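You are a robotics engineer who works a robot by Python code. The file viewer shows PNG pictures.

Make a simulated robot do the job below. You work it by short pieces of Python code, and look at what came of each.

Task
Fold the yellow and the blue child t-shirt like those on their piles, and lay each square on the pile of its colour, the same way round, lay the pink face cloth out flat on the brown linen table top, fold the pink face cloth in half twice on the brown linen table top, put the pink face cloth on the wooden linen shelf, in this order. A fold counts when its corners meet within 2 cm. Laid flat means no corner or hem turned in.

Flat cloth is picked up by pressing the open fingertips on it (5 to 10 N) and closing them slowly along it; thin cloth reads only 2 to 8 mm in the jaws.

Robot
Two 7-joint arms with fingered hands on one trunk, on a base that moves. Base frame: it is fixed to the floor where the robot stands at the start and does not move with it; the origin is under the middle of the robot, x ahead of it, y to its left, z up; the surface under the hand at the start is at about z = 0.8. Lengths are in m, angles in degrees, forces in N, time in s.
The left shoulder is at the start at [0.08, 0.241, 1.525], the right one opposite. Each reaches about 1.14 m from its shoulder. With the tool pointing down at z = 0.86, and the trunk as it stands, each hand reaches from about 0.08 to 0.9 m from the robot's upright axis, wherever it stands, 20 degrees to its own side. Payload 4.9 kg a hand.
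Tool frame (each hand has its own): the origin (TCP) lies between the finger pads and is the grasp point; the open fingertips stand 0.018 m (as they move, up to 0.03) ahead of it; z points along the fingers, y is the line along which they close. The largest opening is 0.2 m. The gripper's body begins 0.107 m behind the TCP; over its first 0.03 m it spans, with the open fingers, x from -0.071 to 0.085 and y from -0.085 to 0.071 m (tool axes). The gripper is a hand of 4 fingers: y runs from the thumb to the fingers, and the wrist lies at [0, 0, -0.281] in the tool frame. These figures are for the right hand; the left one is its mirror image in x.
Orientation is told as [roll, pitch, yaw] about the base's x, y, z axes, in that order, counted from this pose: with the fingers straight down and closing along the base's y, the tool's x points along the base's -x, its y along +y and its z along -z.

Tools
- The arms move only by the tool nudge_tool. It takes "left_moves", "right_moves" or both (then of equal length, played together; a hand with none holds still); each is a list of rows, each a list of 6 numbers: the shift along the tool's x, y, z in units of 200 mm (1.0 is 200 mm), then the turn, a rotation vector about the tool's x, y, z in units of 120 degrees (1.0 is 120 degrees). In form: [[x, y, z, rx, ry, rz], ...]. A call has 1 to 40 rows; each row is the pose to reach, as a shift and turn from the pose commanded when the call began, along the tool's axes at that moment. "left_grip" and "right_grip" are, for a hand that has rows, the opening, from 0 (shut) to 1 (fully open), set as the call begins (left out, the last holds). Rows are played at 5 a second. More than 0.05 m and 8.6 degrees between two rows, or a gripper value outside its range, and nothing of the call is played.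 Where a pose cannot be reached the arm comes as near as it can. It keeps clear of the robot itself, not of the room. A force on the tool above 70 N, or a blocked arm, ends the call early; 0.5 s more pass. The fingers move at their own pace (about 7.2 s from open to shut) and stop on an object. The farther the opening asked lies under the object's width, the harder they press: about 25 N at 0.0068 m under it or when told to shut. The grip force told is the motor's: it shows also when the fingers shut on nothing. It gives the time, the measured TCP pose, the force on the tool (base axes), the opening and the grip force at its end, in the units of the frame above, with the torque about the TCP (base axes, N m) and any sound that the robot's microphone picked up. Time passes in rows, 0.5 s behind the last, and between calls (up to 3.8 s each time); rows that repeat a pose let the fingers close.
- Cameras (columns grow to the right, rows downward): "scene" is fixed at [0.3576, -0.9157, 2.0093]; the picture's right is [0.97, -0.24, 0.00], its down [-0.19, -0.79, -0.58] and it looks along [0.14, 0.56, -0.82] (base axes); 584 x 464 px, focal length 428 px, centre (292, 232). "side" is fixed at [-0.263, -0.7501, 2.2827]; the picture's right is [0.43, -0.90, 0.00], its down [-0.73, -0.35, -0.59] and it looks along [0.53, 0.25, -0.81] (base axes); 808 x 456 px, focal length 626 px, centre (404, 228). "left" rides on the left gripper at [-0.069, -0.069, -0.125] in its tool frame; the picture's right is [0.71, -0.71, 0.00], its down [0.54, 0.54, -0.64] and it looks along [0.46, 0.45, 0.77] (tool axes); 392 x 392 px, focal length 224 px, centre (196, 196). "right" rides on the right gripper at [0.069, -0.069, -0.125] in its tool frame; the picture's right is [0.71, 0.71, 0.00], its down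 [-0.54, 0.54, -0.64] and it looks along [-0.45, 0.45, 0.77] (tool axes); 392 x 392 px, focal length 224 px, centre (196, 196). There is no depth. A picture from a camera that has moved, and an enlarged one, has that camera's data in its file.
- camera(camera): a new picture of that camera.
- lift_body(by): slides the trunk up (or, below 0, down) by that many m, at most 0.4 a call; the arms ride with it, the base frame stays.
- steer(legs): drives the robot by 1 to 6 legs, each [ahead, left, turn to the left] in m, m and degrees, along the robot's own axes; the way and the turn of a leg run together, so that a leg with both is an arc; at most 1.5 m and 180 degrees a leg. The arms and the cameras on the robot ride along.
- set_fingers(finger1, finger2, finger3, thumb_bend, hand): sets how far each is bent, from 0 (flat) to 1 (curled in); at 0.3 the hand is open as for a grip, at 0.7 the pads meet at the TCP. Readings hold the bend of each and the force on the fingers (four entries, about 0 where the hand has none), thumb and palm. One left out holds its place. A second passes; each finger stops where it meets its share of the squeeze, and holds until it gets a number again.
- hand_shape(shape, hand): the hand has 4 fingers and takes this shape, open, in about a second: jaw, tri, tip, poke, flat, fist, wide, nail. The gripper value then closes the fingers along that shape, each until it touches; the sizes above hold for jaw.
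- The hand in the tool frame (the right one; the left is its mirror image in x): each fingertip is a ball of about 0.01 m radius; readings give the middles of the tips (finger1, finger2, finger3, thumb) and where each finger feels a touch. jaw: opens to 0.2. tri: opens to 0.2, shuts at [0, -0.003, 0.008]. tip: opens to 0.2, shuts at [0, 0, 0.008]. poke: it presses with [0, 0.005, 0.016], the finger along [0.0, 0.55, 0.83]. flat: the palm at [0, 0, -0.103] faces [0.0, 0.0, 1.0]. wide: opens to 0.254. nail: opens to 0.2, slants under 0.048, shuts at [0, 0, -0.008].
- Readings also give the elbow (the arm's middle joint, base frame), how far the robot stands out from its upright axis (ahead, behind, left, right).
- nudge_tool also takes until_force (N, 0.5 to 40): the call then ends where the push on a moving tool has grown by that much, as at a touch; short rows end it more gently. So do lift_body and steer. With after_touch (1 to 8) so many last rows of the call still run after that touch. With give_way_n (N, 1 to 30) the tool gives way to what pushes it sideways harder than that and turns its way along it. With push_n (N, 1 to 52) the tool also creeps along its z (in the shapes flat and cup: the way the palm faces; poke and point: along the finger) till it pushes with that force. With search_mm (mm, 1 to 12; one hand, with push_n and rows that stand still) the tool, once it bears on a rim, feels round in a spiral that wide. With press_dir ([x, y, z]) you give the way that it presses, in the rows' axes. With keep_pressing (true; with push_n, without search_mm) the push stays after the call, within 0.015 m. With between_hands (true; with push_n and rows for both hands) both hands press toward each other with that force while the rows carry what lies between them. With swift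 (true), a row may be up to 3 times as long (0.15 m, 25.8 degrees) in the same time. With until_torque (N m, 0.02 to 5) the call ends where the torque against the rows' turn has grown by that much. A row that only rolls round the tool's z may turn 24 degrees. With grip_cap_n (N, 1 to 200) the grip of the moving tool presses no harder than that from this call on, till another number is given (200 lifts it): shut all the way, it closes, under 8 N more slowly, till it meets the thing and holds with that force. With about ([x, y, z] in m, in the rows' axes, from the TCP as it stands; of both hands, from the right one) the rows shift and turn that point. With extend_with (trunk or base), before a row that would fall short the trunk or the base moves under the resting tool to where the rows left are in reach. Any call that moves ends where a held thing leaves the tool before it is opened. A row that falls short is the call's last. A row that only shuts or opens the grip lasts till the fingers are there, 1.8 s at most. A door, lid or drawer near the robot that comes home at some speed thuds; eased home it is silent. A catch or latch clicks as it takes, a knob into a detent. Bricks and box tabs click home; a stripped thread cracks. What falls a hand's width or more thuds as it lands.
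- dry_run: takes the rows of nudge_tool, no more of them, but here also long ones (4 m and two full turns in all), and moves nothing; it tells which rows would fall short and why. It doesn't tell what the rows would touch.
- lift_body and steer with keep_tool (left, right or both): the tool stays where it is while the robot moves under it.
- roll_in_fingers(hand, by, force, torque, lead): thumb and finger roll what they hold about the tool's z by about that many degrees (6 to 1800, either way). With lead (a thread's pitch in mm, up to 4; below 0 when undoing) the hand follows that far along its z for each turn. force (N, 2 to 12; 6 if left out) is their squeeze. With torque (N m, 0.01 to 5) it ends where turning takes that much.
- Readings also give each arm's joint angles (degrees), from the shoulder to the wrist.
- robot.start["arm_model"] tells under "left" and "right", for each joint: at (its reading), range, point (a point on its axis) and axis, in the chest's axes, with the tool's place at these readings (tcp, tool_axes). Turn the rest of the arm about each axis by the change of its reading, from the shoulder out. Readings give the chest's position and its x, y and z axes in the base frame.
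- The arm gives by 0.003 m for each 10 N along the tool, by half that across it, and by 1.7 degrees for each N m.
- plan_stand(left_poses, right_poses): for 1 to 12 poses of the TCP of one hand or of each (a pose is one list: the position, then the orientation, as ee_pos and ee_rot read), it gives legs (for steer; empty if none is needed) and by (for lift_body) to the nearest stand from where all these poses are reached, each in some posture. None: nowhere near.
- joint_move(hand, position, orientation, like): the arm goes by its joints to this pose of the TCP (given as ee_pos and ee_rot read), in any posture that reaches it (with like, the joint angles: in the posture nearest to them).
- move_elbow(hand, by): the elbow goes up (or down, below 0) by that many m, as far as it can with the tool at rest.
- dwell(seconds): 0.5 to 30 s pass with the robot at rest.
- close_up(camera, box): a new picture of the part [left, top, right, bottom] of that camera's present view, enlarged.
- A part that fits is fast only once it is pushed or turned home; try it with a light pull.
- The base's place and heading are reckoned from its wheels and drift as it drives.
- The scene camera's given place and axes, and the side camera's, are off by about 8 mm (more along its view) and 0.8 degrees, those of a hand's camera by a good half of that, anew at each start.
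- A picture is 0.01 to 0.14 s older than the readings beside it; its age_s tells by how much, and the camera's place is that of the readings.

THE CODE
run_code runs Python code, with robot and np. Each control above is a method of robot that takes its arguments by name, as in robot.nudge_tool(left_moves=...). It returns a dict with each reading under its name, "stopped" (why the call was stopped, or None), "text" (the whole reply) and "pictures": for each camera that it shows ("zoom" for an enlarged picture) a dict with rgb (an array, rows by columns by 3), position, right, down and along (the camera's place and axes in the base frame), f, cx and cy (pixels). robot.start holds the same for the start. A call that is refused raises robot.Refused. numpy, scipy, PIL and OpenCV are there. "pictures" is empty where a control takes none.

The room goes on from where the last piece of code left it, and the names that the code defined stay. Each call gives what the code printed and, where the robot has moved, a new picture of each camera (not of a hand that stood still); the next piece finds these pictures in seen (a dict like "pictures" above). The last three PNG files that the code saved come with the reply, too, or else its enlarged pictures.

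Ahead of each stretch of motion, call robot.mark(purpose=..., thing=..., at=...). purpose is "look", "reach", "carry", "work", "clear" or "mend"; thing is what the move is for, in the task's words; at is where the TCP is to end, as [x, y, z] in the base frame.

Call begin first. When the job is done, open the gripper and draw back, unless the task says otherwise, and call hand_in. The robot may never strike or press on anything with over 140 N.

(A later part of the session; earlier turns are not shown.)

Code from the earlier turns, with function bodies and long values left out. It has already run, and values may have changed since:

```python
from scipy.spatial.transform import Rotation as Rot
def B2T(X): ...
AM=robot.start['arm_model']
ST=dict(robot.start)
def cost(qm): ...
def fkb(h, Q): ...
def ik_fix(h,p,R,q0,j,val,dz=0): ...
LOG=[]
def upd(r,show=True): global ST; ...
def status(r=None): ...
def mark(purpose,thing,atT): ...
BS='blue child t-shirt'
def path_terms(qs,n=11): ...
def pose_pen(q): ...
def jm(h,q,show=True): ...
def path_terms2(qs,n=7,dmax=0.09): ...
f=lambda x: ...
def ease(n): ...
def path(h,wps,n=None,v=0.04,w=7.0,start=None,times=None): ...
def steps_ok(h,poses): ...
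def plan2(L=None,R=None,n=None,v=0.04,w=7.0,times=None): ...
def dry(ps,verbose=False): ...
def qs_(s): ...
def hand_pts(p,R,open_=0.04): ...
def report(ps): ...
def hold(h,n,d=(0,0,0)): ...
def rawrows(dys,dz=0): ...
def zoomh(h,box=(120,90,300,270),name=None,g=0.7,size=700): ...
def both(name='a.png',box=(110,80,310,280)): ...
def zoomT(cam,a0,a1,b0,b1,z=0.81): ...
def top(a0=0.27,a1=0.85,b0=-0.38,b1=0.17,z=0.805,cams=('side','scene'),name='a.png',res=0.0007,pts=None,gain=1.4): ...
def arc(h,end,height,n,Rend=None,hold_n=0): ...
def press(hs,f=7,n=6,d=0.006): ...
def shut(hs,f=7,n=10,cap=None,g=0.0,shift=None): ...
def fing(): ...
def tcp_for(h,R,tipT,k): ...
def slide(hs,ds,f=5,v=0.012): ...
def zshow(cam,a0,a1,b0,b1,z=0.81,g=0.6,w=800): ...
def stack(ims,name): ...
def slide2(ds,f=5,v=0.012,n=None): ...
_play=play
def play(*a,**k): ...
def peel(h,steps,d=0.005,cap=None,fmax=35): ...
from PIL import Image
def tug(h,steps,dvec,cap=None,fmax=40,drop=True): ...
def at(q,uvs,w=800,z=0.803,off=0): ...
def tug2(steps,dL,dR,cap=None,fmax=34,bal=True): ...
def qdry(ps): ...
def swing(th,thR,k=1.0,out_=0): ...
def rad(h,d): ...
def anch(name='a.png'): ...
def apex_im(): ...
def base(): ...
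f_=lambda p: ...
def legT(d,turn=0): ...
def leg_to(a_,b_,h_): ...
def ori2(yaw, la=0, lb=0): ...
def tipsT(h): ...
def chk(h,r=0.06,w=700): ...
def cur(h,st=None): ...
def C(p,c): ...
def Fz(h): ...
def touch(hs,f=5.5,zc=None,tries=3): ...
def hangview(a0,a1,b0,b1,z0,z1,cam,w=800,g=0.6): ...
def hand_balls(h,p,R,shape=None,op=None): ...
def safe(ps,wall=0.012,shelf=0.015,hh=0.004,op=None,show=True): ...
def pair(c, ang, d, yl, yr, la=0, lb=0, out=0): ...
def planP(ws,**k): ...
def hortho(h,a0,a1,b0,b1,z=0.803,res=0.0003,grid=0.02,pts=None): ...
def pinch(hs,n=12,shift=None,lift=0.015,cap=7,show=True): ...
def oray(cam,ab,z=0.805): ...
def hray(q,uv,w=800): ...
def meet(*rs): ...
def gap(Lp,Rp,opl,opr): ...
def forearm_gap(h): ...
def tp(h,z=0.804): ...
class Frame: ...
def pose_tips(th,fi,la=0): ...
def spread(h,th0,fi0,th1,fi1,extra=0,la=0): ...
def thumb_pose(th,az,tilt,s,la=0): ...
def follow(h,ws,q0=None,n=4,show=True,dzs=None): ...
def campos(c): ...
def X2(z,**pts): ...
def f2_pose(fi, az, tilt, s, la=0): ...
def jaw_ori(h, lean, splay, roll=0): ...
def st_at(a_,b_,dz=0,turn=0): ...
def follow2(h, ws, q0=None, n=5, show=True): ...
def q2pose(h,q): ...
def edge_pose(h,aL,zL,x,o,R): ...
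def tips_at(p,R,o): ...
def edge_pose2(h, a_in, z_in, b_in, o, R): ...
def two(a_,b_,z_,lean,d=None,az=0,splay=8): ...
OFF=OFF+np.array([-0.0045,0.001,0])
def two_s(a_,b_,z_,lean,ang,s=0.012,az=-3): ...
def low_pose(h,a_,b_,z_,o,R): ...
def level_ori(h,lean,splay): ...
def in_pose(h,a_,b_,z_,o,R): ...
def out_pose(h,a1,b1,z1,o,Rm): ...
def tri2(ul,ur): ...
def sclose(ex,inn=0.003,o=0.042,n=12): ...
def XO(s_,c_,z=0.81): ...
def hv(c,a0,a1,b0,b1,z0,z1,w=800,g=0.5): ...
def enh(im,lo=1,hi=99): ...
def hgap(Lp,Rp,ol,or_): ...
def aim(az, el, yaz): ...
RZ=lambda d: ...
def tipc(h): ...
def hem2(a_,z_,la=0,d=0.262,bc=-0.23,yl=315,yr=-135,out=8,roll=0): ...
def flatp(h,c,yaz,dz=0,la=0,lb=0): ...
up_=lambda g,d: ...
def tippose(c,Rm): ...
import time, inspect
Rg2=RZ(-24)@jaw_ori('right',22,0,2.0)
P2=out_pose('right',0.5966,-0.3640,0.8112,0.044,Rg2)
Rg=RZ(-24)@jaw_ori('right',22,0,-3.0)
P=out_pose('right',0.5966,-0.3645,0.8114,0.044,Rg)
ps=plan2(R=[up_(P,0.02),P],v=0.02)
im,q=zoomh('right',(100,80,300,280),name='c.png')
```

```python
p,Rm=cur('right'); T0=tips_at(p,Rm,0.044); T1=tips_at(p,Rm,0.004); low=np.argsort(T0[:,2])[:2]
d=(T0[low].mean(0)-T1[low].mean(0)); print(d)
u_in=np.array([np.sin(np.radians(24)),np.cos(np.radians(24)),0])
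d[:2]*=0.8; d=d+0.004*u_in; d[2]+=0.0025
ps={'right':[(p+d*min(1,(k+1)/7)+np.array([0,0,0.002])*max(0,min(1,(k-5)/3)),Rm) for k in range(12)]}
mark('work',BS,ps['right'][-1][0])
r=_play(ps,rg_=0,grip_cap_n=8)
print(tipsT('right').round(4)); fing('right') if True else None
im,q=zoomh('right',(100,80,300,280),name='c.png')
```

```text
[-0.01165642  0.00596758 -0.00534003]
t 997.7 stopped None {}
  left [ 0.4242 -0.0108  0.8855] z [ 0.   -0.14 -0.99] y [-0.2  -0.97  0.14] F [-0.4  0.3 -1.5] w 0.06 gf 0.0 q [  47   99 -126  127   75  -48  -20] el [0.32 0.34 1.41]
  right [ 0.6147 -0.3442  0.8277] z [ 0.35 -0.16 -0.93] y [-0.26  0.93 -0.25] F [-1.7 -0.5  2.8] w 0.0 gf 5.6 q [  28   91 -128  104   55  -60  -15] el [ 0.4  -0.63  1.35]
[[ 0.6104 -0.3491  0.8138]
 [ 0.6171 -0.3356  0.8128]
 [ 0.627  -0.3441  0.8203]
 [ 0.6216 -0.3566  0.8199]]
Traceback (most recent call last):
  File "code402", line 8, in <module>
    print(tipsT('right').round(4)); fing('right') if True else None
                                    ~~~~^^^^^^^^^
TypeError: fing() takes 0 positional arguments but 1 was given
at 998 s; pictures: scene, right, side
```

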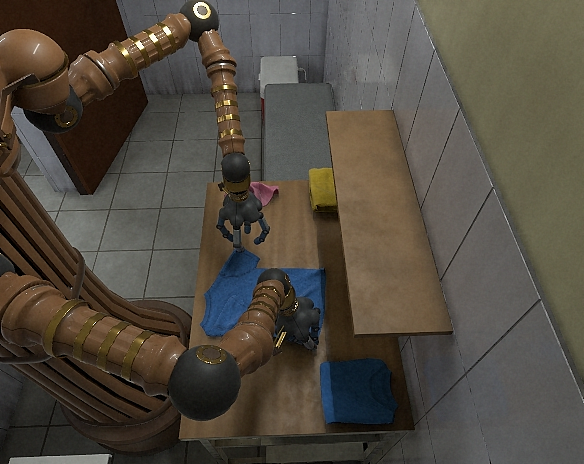

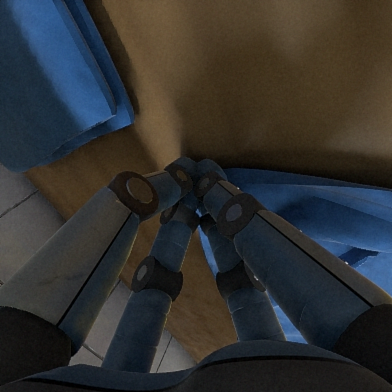

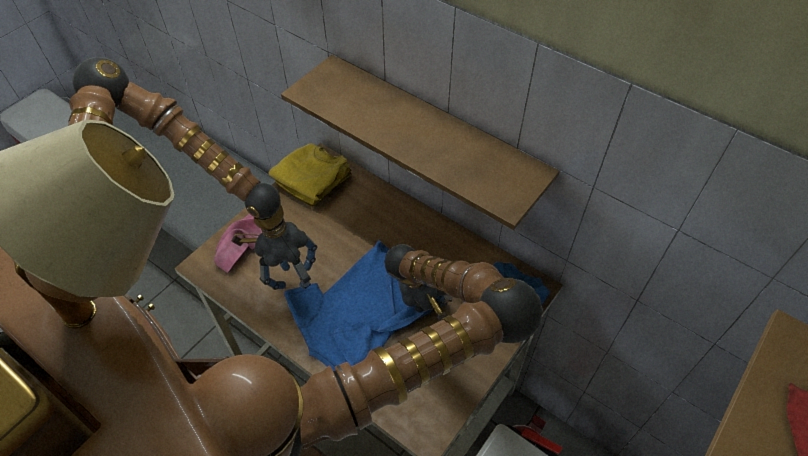

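```python
p,Rm=cur('right')
ps=plan2(R=[(p+np.array([0.004,0.008,0.026]),Rm)],v=0.015)
r=_play(ps)
print(tipsT('right').round(4))
im,q=zoomh('right',(100,80,300,280),name='c.png')
top(0.45,0.75,-0.45,-0.15,z=0.82,res=0.0004)
```

```text
t 998.8 stopped None {}
  left [ 0.4244 -0.0109  0.8853] z [ 0.   -0.14 -0.99] y [-0.2  -0.97  0.14] F [-0.4  0.3 -1.6] w 0.06 gf 0.1 q [  47   99 -126  127   75  -48  -20] el [0.32 0.34 1.41]
  right [ 0.6197 -0.3366  0.8525] z [ 0.34 -0.16 -0.93] y [-0.26  0.93 -0.26] F [-2.3 -2.4 -1.1] w 0.0 gf 7.9 q [  28   93 -126  105   58  -62  -16] el [ 0.4  -0.62  1.36]
[[ 0.616  -0.3414  0.8378]
 [ 0.6223 -0.3292  0.8387]
 [ 0.6337 -0.3365  0.8434]
 [ 0.6266 -0.3488  0.8459]]
at 999 s; pictures: scene, right, side, c.png, a.png
```

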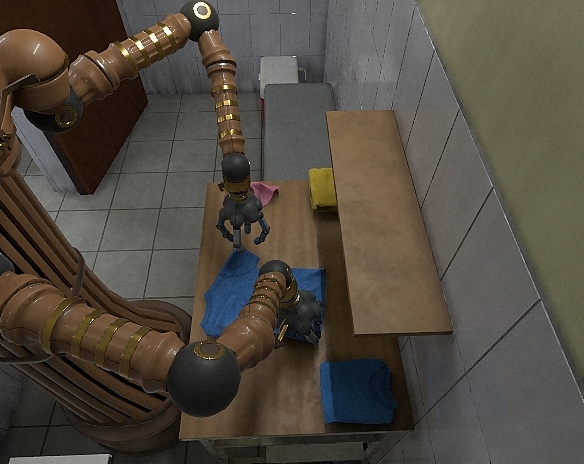

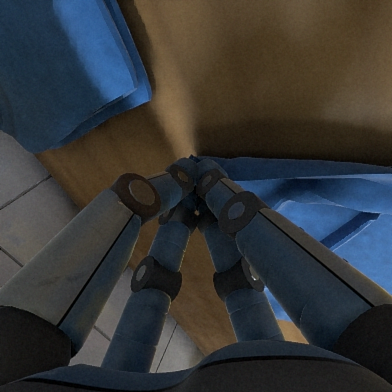

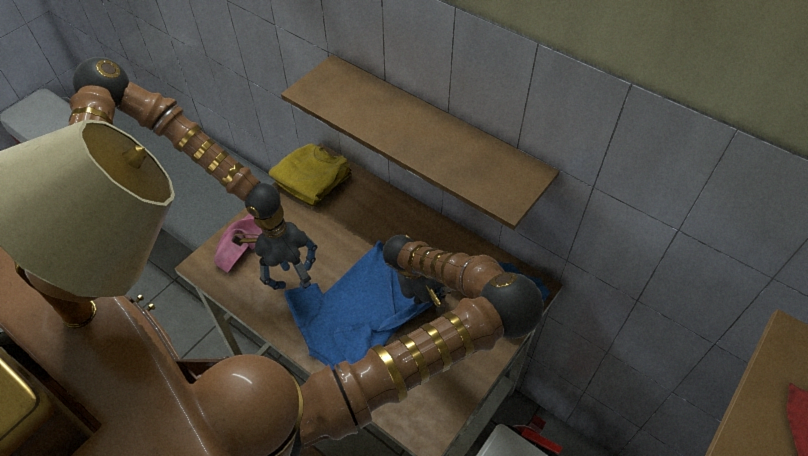

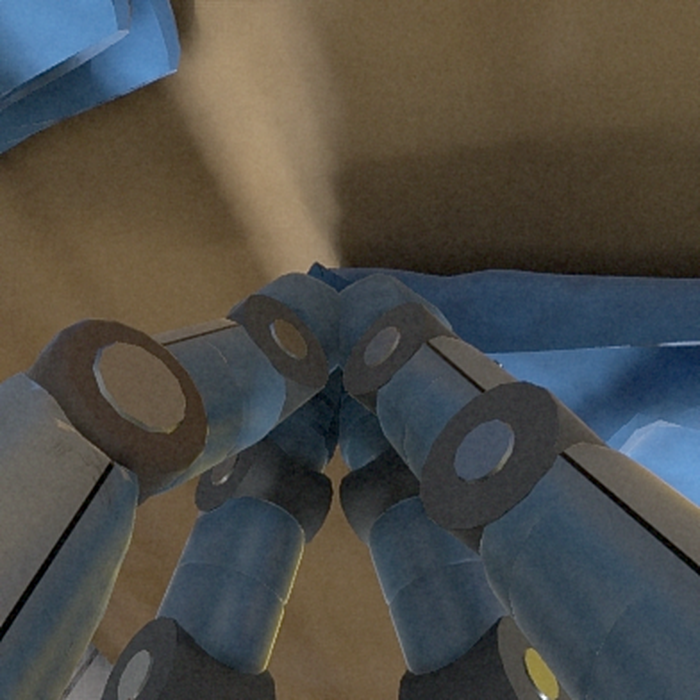

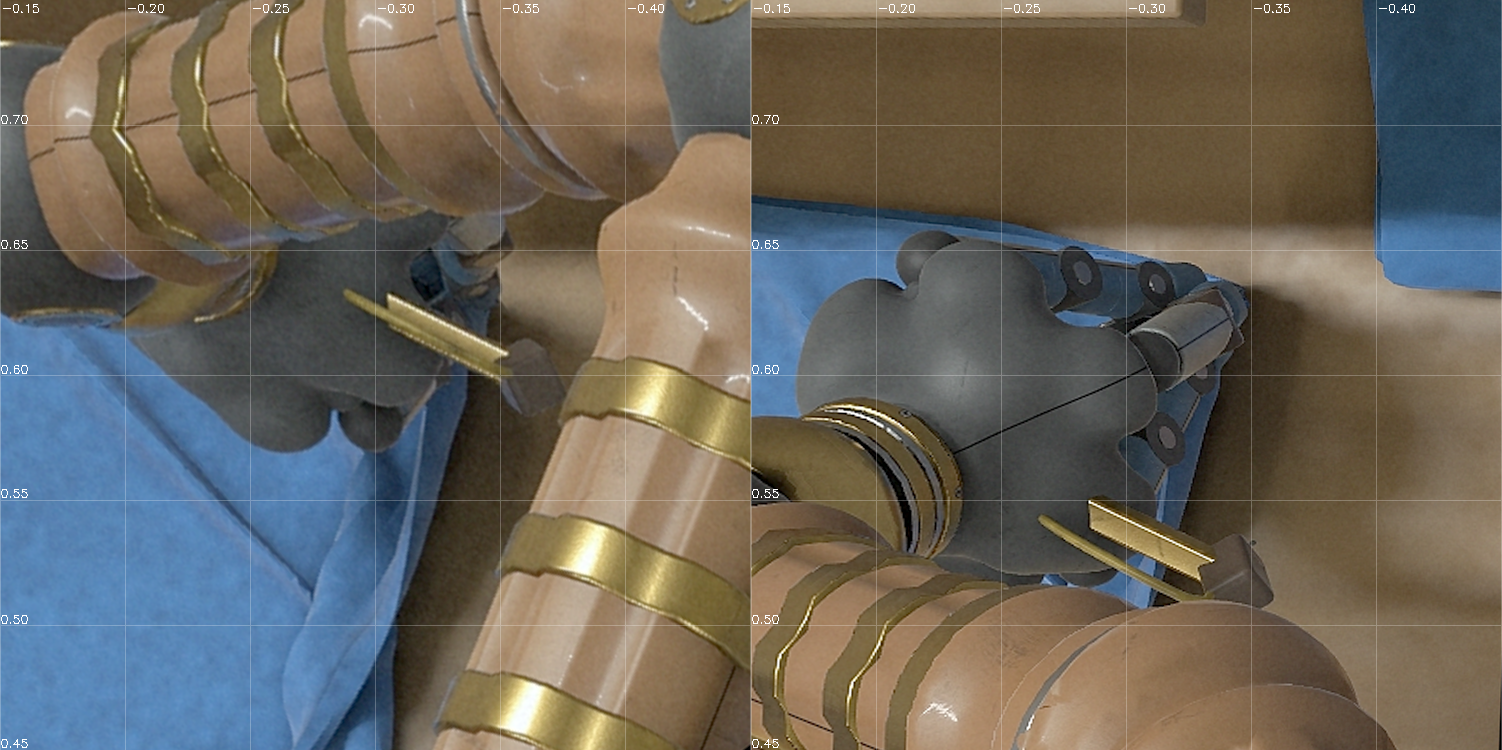

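```python
print(np.array(AM['right']['range']).T)
def rollA(deg): return Rot.from_rotvec([np.radians(deg),0,0]).as_matrix()
p,Rm=cur('right')
def lowpose(c,R,o=0.0):
    Tt=tips_at(np.zeros(3),R,o); return (np.array(c,float)-Tt[:2].mean(0),R)
Rb=jaw_ori('right',22,0,-3.0)
W1=lowpose((0.637,-0.308,0.862),rollA(-8)@RZ(-16)@Rb)
W2=lowpose((0.648,-0.278,0.853),rollA(-18)@RZ(-8)@Rb)
W3=lowpose((0.652,-0.255,0.826),rollA(-24)@RZ(-4)@Rb)
print(W3[1][:,2], tips_at(*W3,0).round(3))
follow2('right',[(w[0],w[1],(*base()[:2],0)) for w in (W1,W2,W3)])
ps=plan2(R=[W1,W2,W3],v=0.016,w=5)
safe(ps); print(dry(ps))
```

```text
[[-107.  -66. -147.    2. -164. -115. -172.]
 [ 107.  124.  147.  147.  164.  115.  172.]]
[ 0.37369407 -0.40099172 -0.83639607] [[ 0.651 -0.261  0.829]
 [ 0.653 -0.249  0.823]
 [ 0.666 -0.248  0.829]
 [ 0.664 -0.261  0.834]]
[ 0.64 -0.31  0.87] [  19.   94. -126.   98.   64.  -65.  -27.] el [ 0.42 -0.56  1.37] err 0.000 fa gap 0.102 lim 3 20
[ 0.65 -0.28  0.86] [  10.   93. -128.   90.   66.  -70.  -36.] el [ 0.44 -0.49  1.36] err 0.000 fa gap 0.103 lim 3 18
[ 0.66 -0.25  0.84] [   4.   90. -130.   83.   67.  -72.  -42.] el [ 0.44 -0.44  1.33] err 0.000 fa gap 0.113 lim 3 16
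right 9 rows; wall gap 0.170 shelf gap 0.100 zmin 0.811
hand-hand gap 0.088
True
at 1001 s; pictures: scene, side
```

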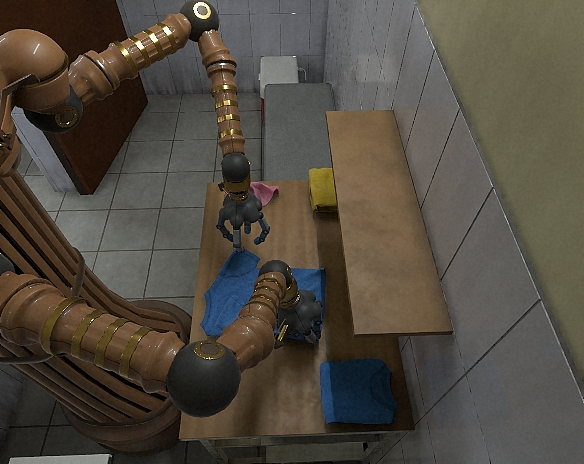

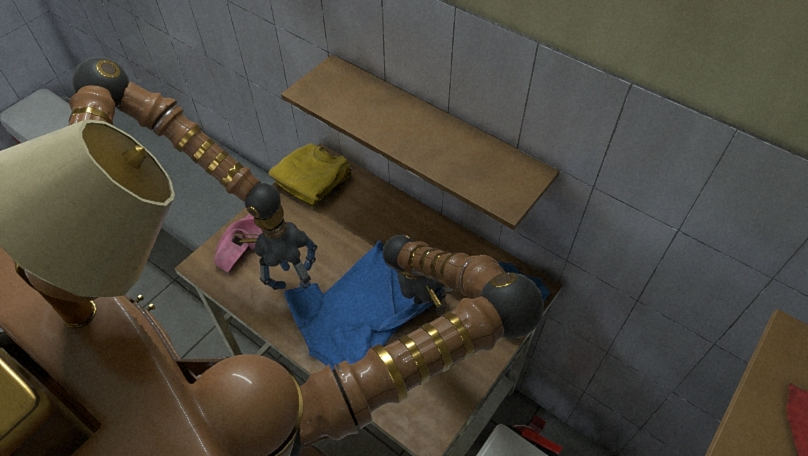

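```python
ps=plan2(R=[W1,W2,W3],n=12)
mark('work',BS,W3[0])
r=_play(ps)
print(tipsT('right').round(4))
im,q=zoomh('right',(60,40,340,320),name='c.png')
top(0.35,0.75,-0.42,-0.05,z=0.81,res=0.0005)
```

```text
t 1004.1 stopped None {}
  left [ 0.4243 -0.011   0.8843] z [ 0.   -0.14 -0.99] y [-0.2  -0.97  0.14] F [-0.2  0.2 -1.4] w 0.06 gf 0.0 q [  47   99 -126  127   75  -48  -20] el [0.32 0.34 1.4 ]
  right [ 0.6548 -0.2514  0.8357] z [ 0.37 -0.4  -0.84] y [-0.57  0.62 -0.55] F [-2.4 -1.3 -0.8] w 0.0 gf 8.2 q [   8   88 -127   87   63  -76  -40] el [ 0.44 -0.47  1.32]
[[ 0.6529 -0.2626  0.8245]
 [ 0.6547 -0.2498  0.8199]
 [ 0.6666 -0.2507  0.8253]
 [ 0.6654 -0.2625  0.8333]]
at 1004 s; pictures: scene, right, side, c.png, a.png
```

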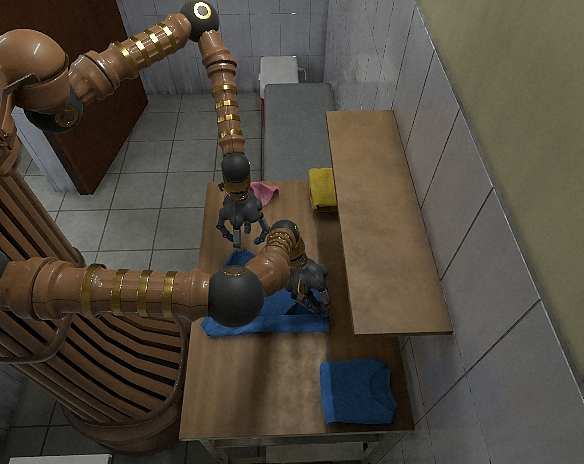

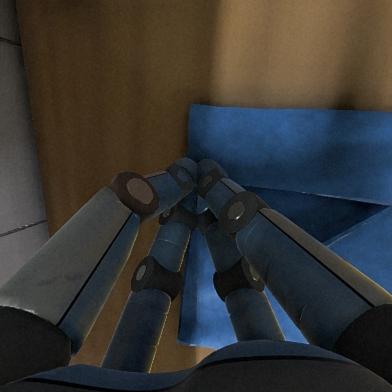

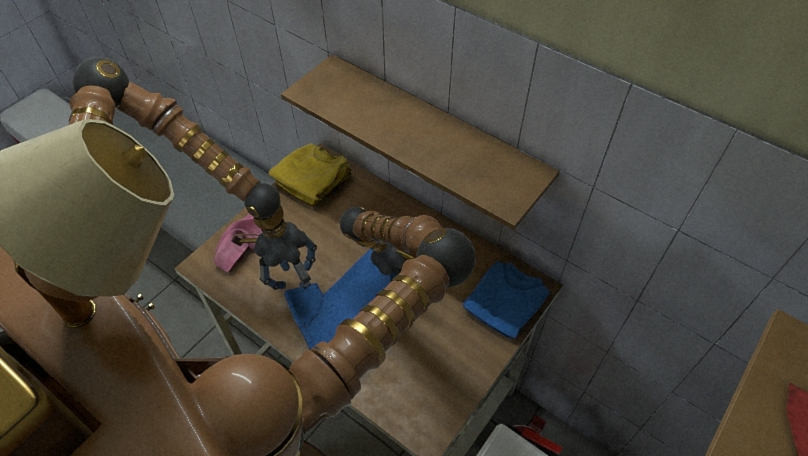

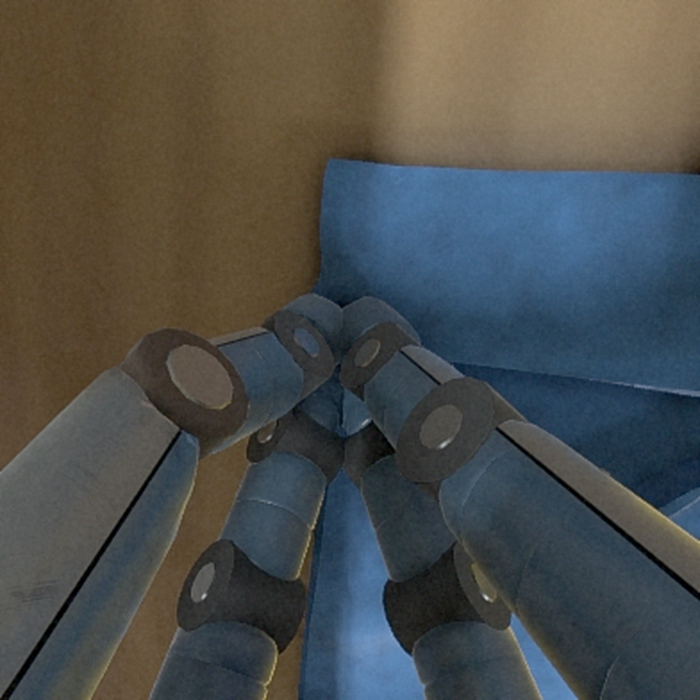

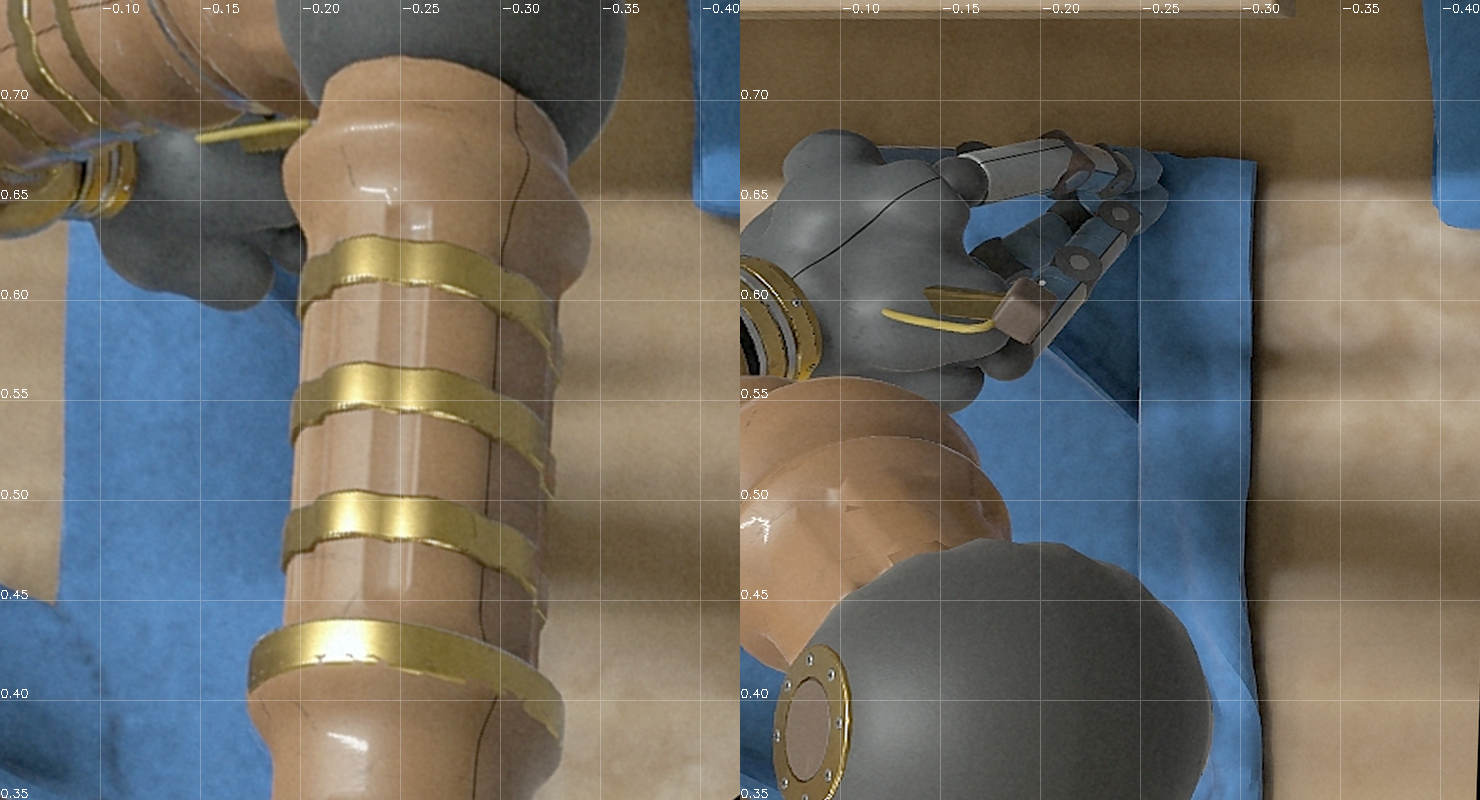

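```python
p,Rm=cur('right')
mark('clear',BS,p+np.array([0.0,0.016,0.01]))
ps={'right':[(p+np.array([0.002,0.016,0.006])*min(1,(k+1)/6),Rm) for k in range(7)]}
r=_play(ps,rg_=0.03/0.2)
print(tipsT('right').round(4))
im,q=zoomh('right',(60,40,340,320),name='c.png')
```

```text
t 1006.4 stopped None {}
  left [ 0.4244 -0.0105  0.8848] z [ 0.   -0.14 -0.99] y [-0.2  -0.97  0.14] F [ 0.2  0.4 -1.6] w 0.06 gf 0.2 q [  47   99 -126  127   75  -48  -20] el [0.32 0.34 1.4 ]
  right [ 0.6571 -0.2351  0.842 ] z [ 0.37 -0.4  -0.84] y [-0.57  0.62 -0.55] F [ 0.  -4.4  0. ] w 0.0304 gf 0.1 q [   6   88 -126   86   64  -76  -41] el [ 0.44 -0.46  1.32]
[[ 0.6411 -0.2556  0.8347]
 [ 0.6462 -0.2236  0.8221]
 [ 0.6787 -0.2216  0.8355]
 [ 0.6741 -0.2538  0.849 ]]
at 1006 s; pictures: scene, right, side, c.png
```

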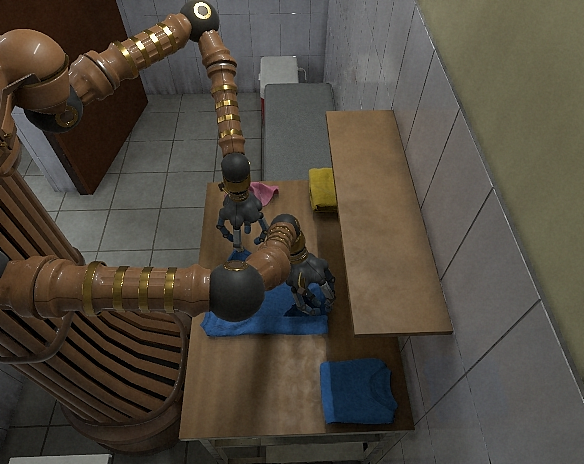

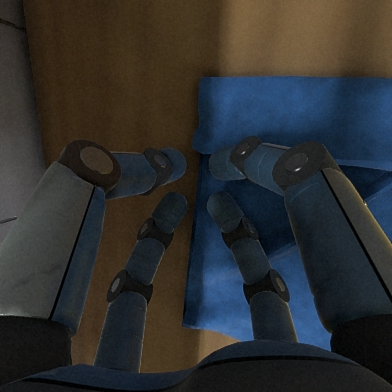

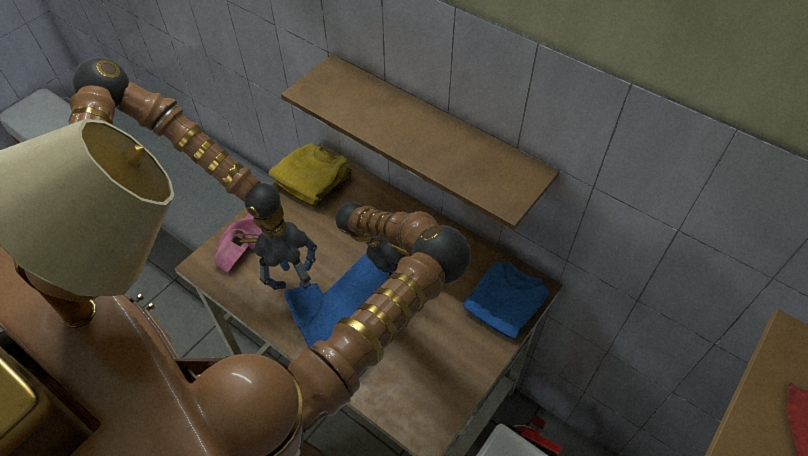

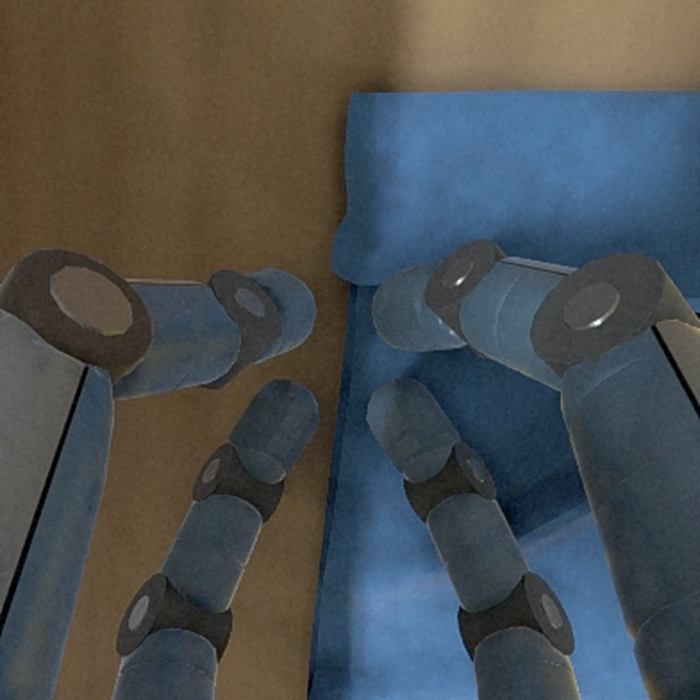

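```python
print(type(LOG),len(LOG)); print(type(LOG[-1]))
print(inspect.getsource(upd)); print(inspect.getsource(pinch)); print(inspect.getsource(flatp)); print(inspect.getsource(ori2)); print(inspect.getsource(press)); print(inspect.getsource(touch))
im=hortho('left',0.33,0.53,-0.12,0.06,z=0.804); Image.fromarray(im).save('b.png')
im=hortho('right',0.52,0.72,-0.32,-0.04,z=0.806); Image.fromarray(im).save('c.png')
print(tipsT('left').round(3))
```

```text
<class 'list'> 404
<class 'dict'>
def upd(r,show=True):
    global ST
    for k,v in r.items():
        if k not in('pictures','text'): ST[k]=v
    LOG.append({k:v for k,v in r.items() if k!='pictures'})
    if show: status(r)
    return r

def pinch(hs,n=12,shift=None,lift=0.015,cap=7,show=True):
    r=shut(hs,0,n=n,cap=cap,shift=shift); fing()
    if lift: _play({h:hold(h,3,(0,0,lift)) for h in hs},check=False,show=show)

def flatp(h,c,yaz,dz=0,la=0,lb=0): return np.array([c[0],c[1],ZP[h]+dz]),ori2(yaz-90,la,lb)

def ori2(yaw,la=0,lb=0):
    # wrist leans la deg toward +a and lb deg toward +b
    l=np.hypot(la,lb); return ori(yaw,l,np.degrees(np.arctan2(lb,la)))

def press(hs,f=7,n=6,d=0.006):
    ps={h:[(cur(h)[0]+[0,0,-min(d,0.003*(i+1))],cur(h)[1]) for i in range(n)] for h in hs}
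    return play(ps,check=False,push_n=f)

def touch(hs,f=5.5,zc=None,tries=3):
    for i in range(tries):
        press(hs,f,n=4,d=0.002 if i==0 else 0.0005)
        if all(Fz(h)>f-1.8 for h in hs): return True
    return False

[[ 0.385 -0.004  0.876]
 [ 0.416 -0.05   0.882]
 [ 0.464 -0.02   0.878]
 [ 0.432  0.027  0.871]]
at 1006 s; pictures: b.png, c.png
```

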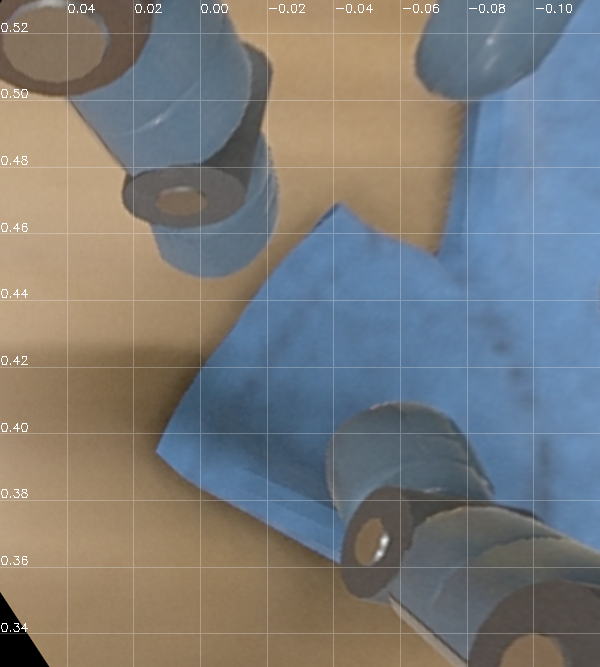

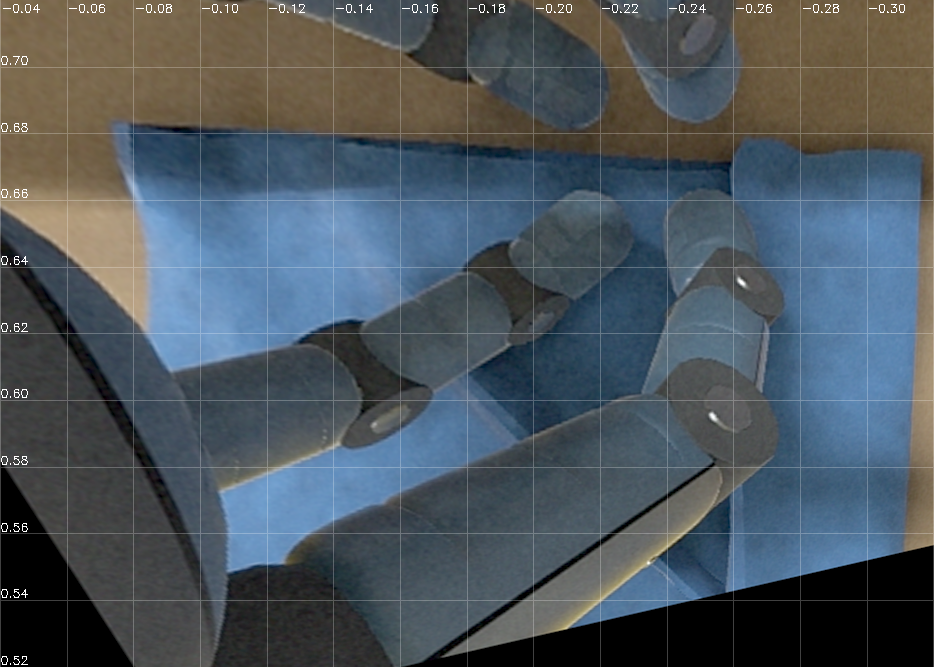

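```python
print([k for k in LOG[-1].keys()])
for L in LOG[-26:]:
    try:
        p=B2T(np.array(L['right_ee_pos']))+OFF
        print(round(L['time'],1) if 'time' in L else '',p.round(4),np.round(L['right_ee_rot'],0),L.get('right_gripper_width',L.get('right_width')),np.round(L.get('right_force',0),1))
    except Exception as e: print('x',e)
```

```text
['stopped', 'text', 't', 'left_ee_pos', 'left_ee_rot', 'left_wrist_force', 'left_moment', 'left_gripper_width', 'left_finger_force', 'left_shape', 'left_bend', 'left_finger forces', 'left_fingertips', 'left_joint angles', 'left_elbow', 'right_ee_pos', 'right_ee_rot', 'right_wrist_force', 'right_moment', 'right_gripper_width', 'right_finger_force', 'right_shape', 'right_bend', 'right_finger forces', 'right_fingertips', 'right_joint angles', 'right_elbow', "right joints allow a turn about the tool's z of", 'trunk travel left (down, up)', 'robot x, y, heading', 'stands out', 'chest position', 'chest axes', 'stops so far']
 [ 0.4198 -0.3638  1.2706] [ 10.  18. -71.] 0.0 0
 [ 0.2286 -0.3575  0.9297] [ -11.   -2. -142.] 0.0 0
 [ 0.4411 -0.3568  0.8567] [  -3.   -2. -142.] 0.0 0
 [ 0.6004 -0.3577  0.8395] [   1.   -0. -142.] 0.0 0
 [ 0.654  -0.3564  0.8268] [   4.    3. -142.] 0.0 0
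 [ 0.4194 -0.4355  0.9185] [  2.   8. -92.] 0.041 0
 [ 0.3913 -0.3418  0.8238] [ -0.   0. -88.] 0.041 0
 [ 0.399  -0.3921  0.8227] [  0.  -0. -88.] 0.0412 0
 [ 0.4071 -0.4277  0.8224] [ -0.  -0. -88.] 0.0383 0
 [ 0.4102 -0.4362  0.8515] [  0.   0. -88.] 0.0396 0
 [ 0.3905 -0.4302  0.8997] [ -0.   0. -65.] 0.0396 0
 [ 0.3905 -0.4304  0.8995] [ -0.   0. -65.] 0.0396 0
 [ 0.3904 -0.4304  0.8995] [ -0.   0. -65.] 0.1903 0
 [ 0.3246 -0.4207  0.9002] [ 1. -6. 66.] 0.0398 0
 [ 0.3948 -0.4203  0.9   ] [ 1. -6. 66.] 0.0398 0
 [ 0.406  -0.392   0.8257] [ 0.  0. 73.] 0.0398 0
 [ 0.4063 -0.3921  0.8286] [-0. -0. 73.] 0.0 0
 [ 0.4051 -0.3563  0.8902] [ 7. -2. 51.] 0.0 0
 [ 0.4079 -0.2074  0.8506] [-18.   2.  -5.] 0.0 0
 [ 0.4073 -0.2079  0.8386] [-16.   2.  -5.] 0.0 0
 [ 0.5847 -0.3348  0.8754] [-16. -15.  10.] 0.0439 0
 [ 0.6234 -0.3534  0.8276] [-15. -16.   8.] 0.0439 0
 [ 0.6147 -0.3442  0.8277] [-15. -16.   8.] 0.0 0
 [ 0.6197 -0.3366  0.8525] [-15. -16.   8.] 0.0 0
 [ 0.6548 -0.2514  0.8357] [-33.  -0.  31.] 0.0 0
 [ 0.6571 -0.2351  0.842 ] [-33.  -0.  31.] 0.0304 0
at 1006 s; pictures: none, as the robot has not moved
```

```python
top(0.28,0.52,-0.16,0.08,z=0.806,res=0.0003,name='a.png')
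imL,qL=zoomh('left',(130,60,330,260),name='b.png')
```

```text
at 1006 s; pictures: a.png, b.png
```

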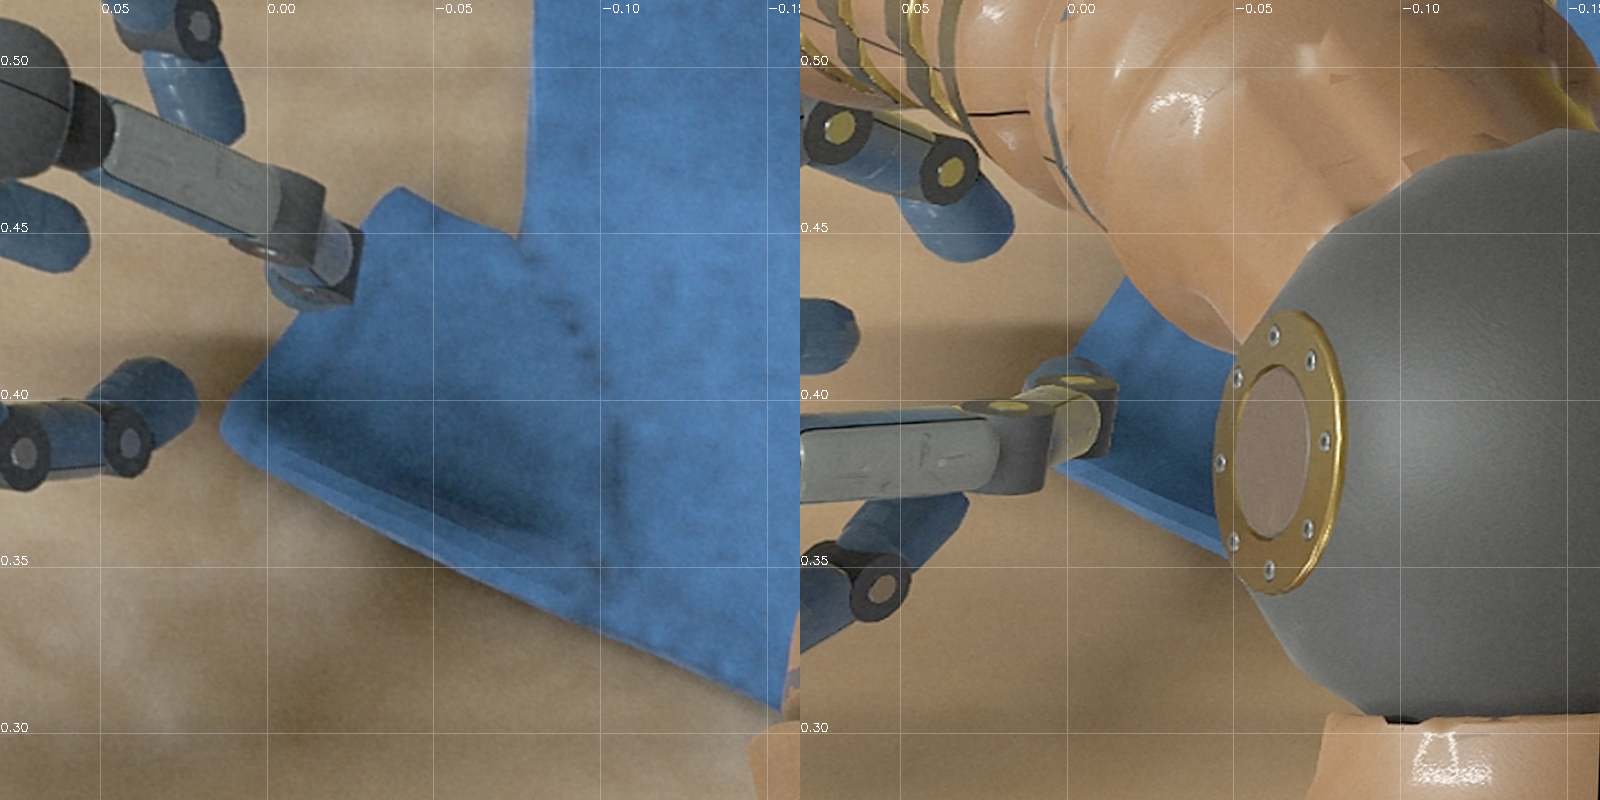

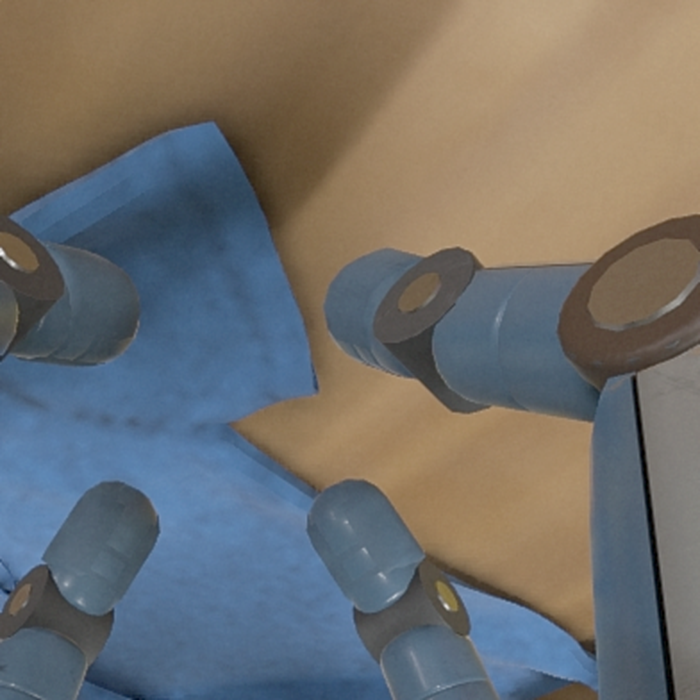

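```python
qc=C(qL,'left')
print(meet(hray(qc,(214,123),700),oray('side',(0.391,0.0135),0.806)))
print(meet(hray(qc,(317,392),700),oray('side',(0.4635,-0.040),0.806)))
print(meet(hray(qc,(231,424),700),oray('side',(0.448,-0.0755),0.806)))
for z in (0.803,0.81,0.817): print(z,at(qc,[(214,123),(160,138),(90,175),(15,214)],700,z)[:,:2].tolist())
# left grasp orientation: pair f1-f2 at az -28 deg, wrist leaning toward az 242
def pair_ori(h,paz,laz,lean,roll=0):
    # f1->f2 direction at azimuth paz; wrist leans toward azimuth laz; roll about the horizontal lean direction
    u=np.array([np.cos(np.radians(paz)),np.sin(np.radians(paz)),0]); l=np.array([np.cos(np.radians(laz)),np.sin(np.radians(laz)),0])
    z=-(np.sin(np.radians(lean))*l+np.cos(np.radians(lean))*np.array([0,0,1.]))
    u=u-z*(u@z); u/=np.linalg.norm(u)
    sx=-1 if h=='left' else 1
    ut=np.array([-sx,1,0])/np.sqrt(2); zt=np.array([0,0,1.])
    R=np.c_[u,np.cross(z,u),z]@np.c_[ut,np.cross(zt,ut),zt].T
    return Rot.from_rotvec(l*np.radians(roll)).as_matrix()@R
def tipsO(h,p,R,o):
    Tt=tips_at(p,R,o)
    return Tt if h=='right' else Tt[[2,1,0,3]]
RL=pair_ori('left',-28,242,20,0)
print(tipsO('left',np.zeros(3),RL,0.044).round(4), np.degrees(Rot.from_matrix(cur('left')[1].T@RL).magnitude()))
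RR=pair_ori('right',90,180,24,0)
print(tipsO('right',np.zeros(3),RR,0.044).round(4), np.degrees(Rot.from_matrix(cur('right')[1].T@RR).magnitude()))
```

```text
(array([0.3931, 0.0139, 0.805 ]), [0.0017, 0.0017])
(array([ 0.4654, -0.0395,  0.8062]), [0.0019, 0.0019])
(array([ 0.4526, -0.0724,  0.8008]), [0.0025, 0.0025])
0.803 [[0.3951, 0.0126], [0.3857, 0.0015], [0.3751, -0.0179], [0.3625, -0.0405]]
0.81 [[0.3941, 0.0155], [0.3851, 0.0048], [0.3748, -0.014], [0.3627, -0.0357]]
0.817 [[0.3931, 0.0183], [0.3844, 0.008], [0.3745, -0.01], [0.3628, -0.031]]
[[-0.0287 -0.0057 -0.0153]
 [ 0.0113 -0.027  -0.0153]
 [ 0.0312  0.0106  0.0002]
 [-0.0087  0.0318  0.0002]] 39.09351471729147
[[-0.0174 -0.0226 -0.0165]
 [-0.0174  0.0226 -0.0165]
 [ 0.0239  0.0226  0.0019]
 [ 0.0239 -0.0226  0.0019]] 23.691391743537196
at 1006 s; pictures: none, as the robot has not moved
```

```python
def tip_pose(h,k,c,R,o): return (np.array(c,float)-tipsO(h,np.zeros(3),R,o)[k],R)
def lowp(h,c,R,o=0.0): return (np.array(c,float)-tipsO(h,np.zeros(3),R,o)[:2].mean(0),R)
RL=pair_ori('left',-28,242,20,0); 
for ro in (-2.5,2.5):
    print(ro,tipsO('left',np.zeros(3),pair_ori('left',-28,242,20,ro),0.044)[:2,2], tipsO('right',np.zeros(3),pair_ori('right',90,180,24,ro),0.044)[:2,2])
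```

```text
-2.5 [-0.01425506 -0.01622905] [-0.01748304 -0.01550905]
2.5 [-0.01622905 -0.01425506] [-0.01550905 -0.01748304]
at 1006 s; pictures: none, as the robot has not moved
```

```python
RL=pair_ori('left',-28,242,20,2.5); RR=pair_ori('right',90,180,24,2.5)
GL=tip_pose('left',0,(0.3700,-0.0025,0.8112),RL,0.044); GR=tip_pose('right',1,(0.654,-0.0695,0.8112),RR,0.044)
print(GL[0].round(3),GR[0].round(3))
def lean_ori(h,paz,laz,lean):
    # level orientation with pair azimuth paz, then tilted so that the wrist leans toward laz
    Rv=pair_ori(h,paz,0,0,0); ax=np.array([-np.sin(np.radians(laz)),np.cos(np.radians(laz)),0])
    return Rot.from_rotvec(ax*np.radians(lean)).as_matrix()@Rv
arcL=[lowp('left',(0.381,-0.030,0.850),lean_ori('left',-35,235,16)),lowp('left',(0.380,-0.090,0.888),lean_ori('left',-55,215,14)),lowp('left',(0.379,-0.165,0.895),lean_ori('left',-85,205,14)),lowp('left',(0.379,-0.230,0.868),lean_ori('left',-110,215,16)),lowp('left',(0.380,-0.262,0.836),lean_ori('left',-125,225,18))]
arcR=[lowp('right',(0.655,-0.094,0.834),RR),lowp('right',(0.656,-0.115,0.853),rollA(4)@RR),lowp('right',(0.657,-0.145,0.860),rollA(10)@RR),lowp('right',(0.658,-0.173,0.847),rollA(17)@RR),lowp('right',(0.658,-0.190,0.826),rollA(22)@RR)]
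b0=(*base()[:2],0)
follow2('left',[(w[0],w[1],b0) for w in [GL]+arcL]); follow2('right',[(w[0],w[1],b0) for w in [GR]+arcR])
print([round(hgap(l,r_,0.044,0.044),3) for l,r_ in zip([GL]+arcL,[GR]+arcR)])
pr,Rr=cur('right')
ps=plan2(L=[up_(GL,0.045),up_(GL,0.032)],R=[(pr+np.array([0.003,0.03,0.025]),Rot.from_rotvec(0.3*Rot.from_matrix(RR@Rr.T).as_rotvec()).as_matrix()@Rr),up_(GR,0.032)],v=0.025,w=5)
safe(ps,op=0.044)
```

```text
[0.398 0.004 0.827] [ 0.671 -0.091  0.829]
[0.4  0.   0.83] [  36.   87. -131.  127.   52.  -79.   31.] el [0.37 0.28 1.31] err 0.000 fa gap 0.270 lim 3 16
[ 0.38 -0.03  0.86] [  35.   90. -127.  130.   58.  -78.   24.] el [0.38 0.27 1.33] err 0.000 fa gap 0.271 lim 4 16
[ 0.38 -0.09  0.9 ] [  29.   94. -123.  133.   60.  -75.   10.] el [0.4  0.23 1.37] err 0.000 fa gap 0.271 lim 4 14
[ 0.38 -0.17  0.9 ] [  18.   97. -123.  129.   64.  -71.  -12.] el [0.43 0.15 1.39] err 0.000 fa gap 0.259 lim 4 17
[ 0.38 -0.23  0.88] [   5.   96. -125.  119.   69.  -71.  -34.] el [0.44 0.04 1.38] err 0.000 fa gap 0.244 lim 3 21
[ 0.38 -0.27  0.84] [  -3.   93. -127.  111.   72.  -72.  -50.] el [ 0.44 -0.02  1.36] err 0.000 fa gap 0.236 lim 3 19
[ 0.67 -0.09  0.83] [   2.   83. -119.   77.   62.  -60.  -45.] el [ 0.43 -0.42  1.29] err 0.000 fa gap 0.106 lim 3 28
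[ 0.66 -0.09  0.84] [   3.   85. -118.   81.   62.  -62.  -43.] el [ 0.43 -0.43  1.3 ] err 0.000 fa gap 0.109 lim 3 28
[ 0.66 -0.12  0.86] [   9.   86. -118.   86.   60.  -59.  -42.] el [ 0.44 -0.47  1.31] err 0.000 fa gap 0.099 lim 3 29
[ 0.66 -0.15  0.87] [  16.   86. -117.   92.   58.  -54.  -41.] el [ 0.43 -0.53  1.31] err 0.000 fa gap 0.096 lim 3 29
[ 0.66 -0.18  0.86] [  23.   84. -117.   95.   54.  -46.  -41.] el [ 0.41 -0.58  1.3 ] err 0.000 fa gap 0.104 lim 3 29
[ 0.66 -0.19  0.84] [  28.   81. -118.   94.   51.  -40.  -42.] el [ 0.4  -0.61  1.27] err 0.000 fa gap 0.120 lim 3 28
[np.float64(0.097), np.float64(0.081), np.float64(0.081), np.float64(0.097), np.float64(0.092), np.float64(0.082)]
left 11 rows; wall gap 0.364 shelf gap 0.216 zmin 0.833
right 11 rows; wall gap 0.157 shelf gap 0.089 zmin 0.816
hand-hand gap 0.085
at 1006 s; pictures: none, as the robot has not moved
```

```python
mark('reach',BS,GR[0])
r=_play(ps,lg=0.044/0.2,rg_=0.044/0.2)
imL=hortho('left',0.32,0.48,-0.10,0.06,z=0.806); imR=hortho('right',0.57,0.73,-0.18,-0.02,z=0.808)
Image.fromarray(np.hstack([imL,imR])).save('b.png')
a1,qL=zoomh('left',(100,80,300,280)); a2,qR=zoomh('right',(100,80,300,280)); Image.fromarray(np.hstack([a1,a2])).save('c.png')
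```

```text
t 1009.2 stopped None {}
  left [0.3974 0.0037 0.8594] z [ 0.19  0.29 -0.94] y [ 0.32 -0.92 -0.21] F [-1.   0.5  0.2] w 0.0439 gf 0.0 q [  33   91 -129  131   56  -80   35] el [0.39 0.26 1.34]
  right [ 0.6714 -0.0924  0.8606] z [ 0.41 -0.04 -0.91] y [-0.65  0.7  -0.32] F [-2.6 -1.8 -1.6] w 0.0442 gf 0.1 q [   5   87 -118   84   62  -63  -43] el [ 0.44 -0.45  1.31]
at 1009 s; pictures: scene, right, left, side, b.png, c.png
```

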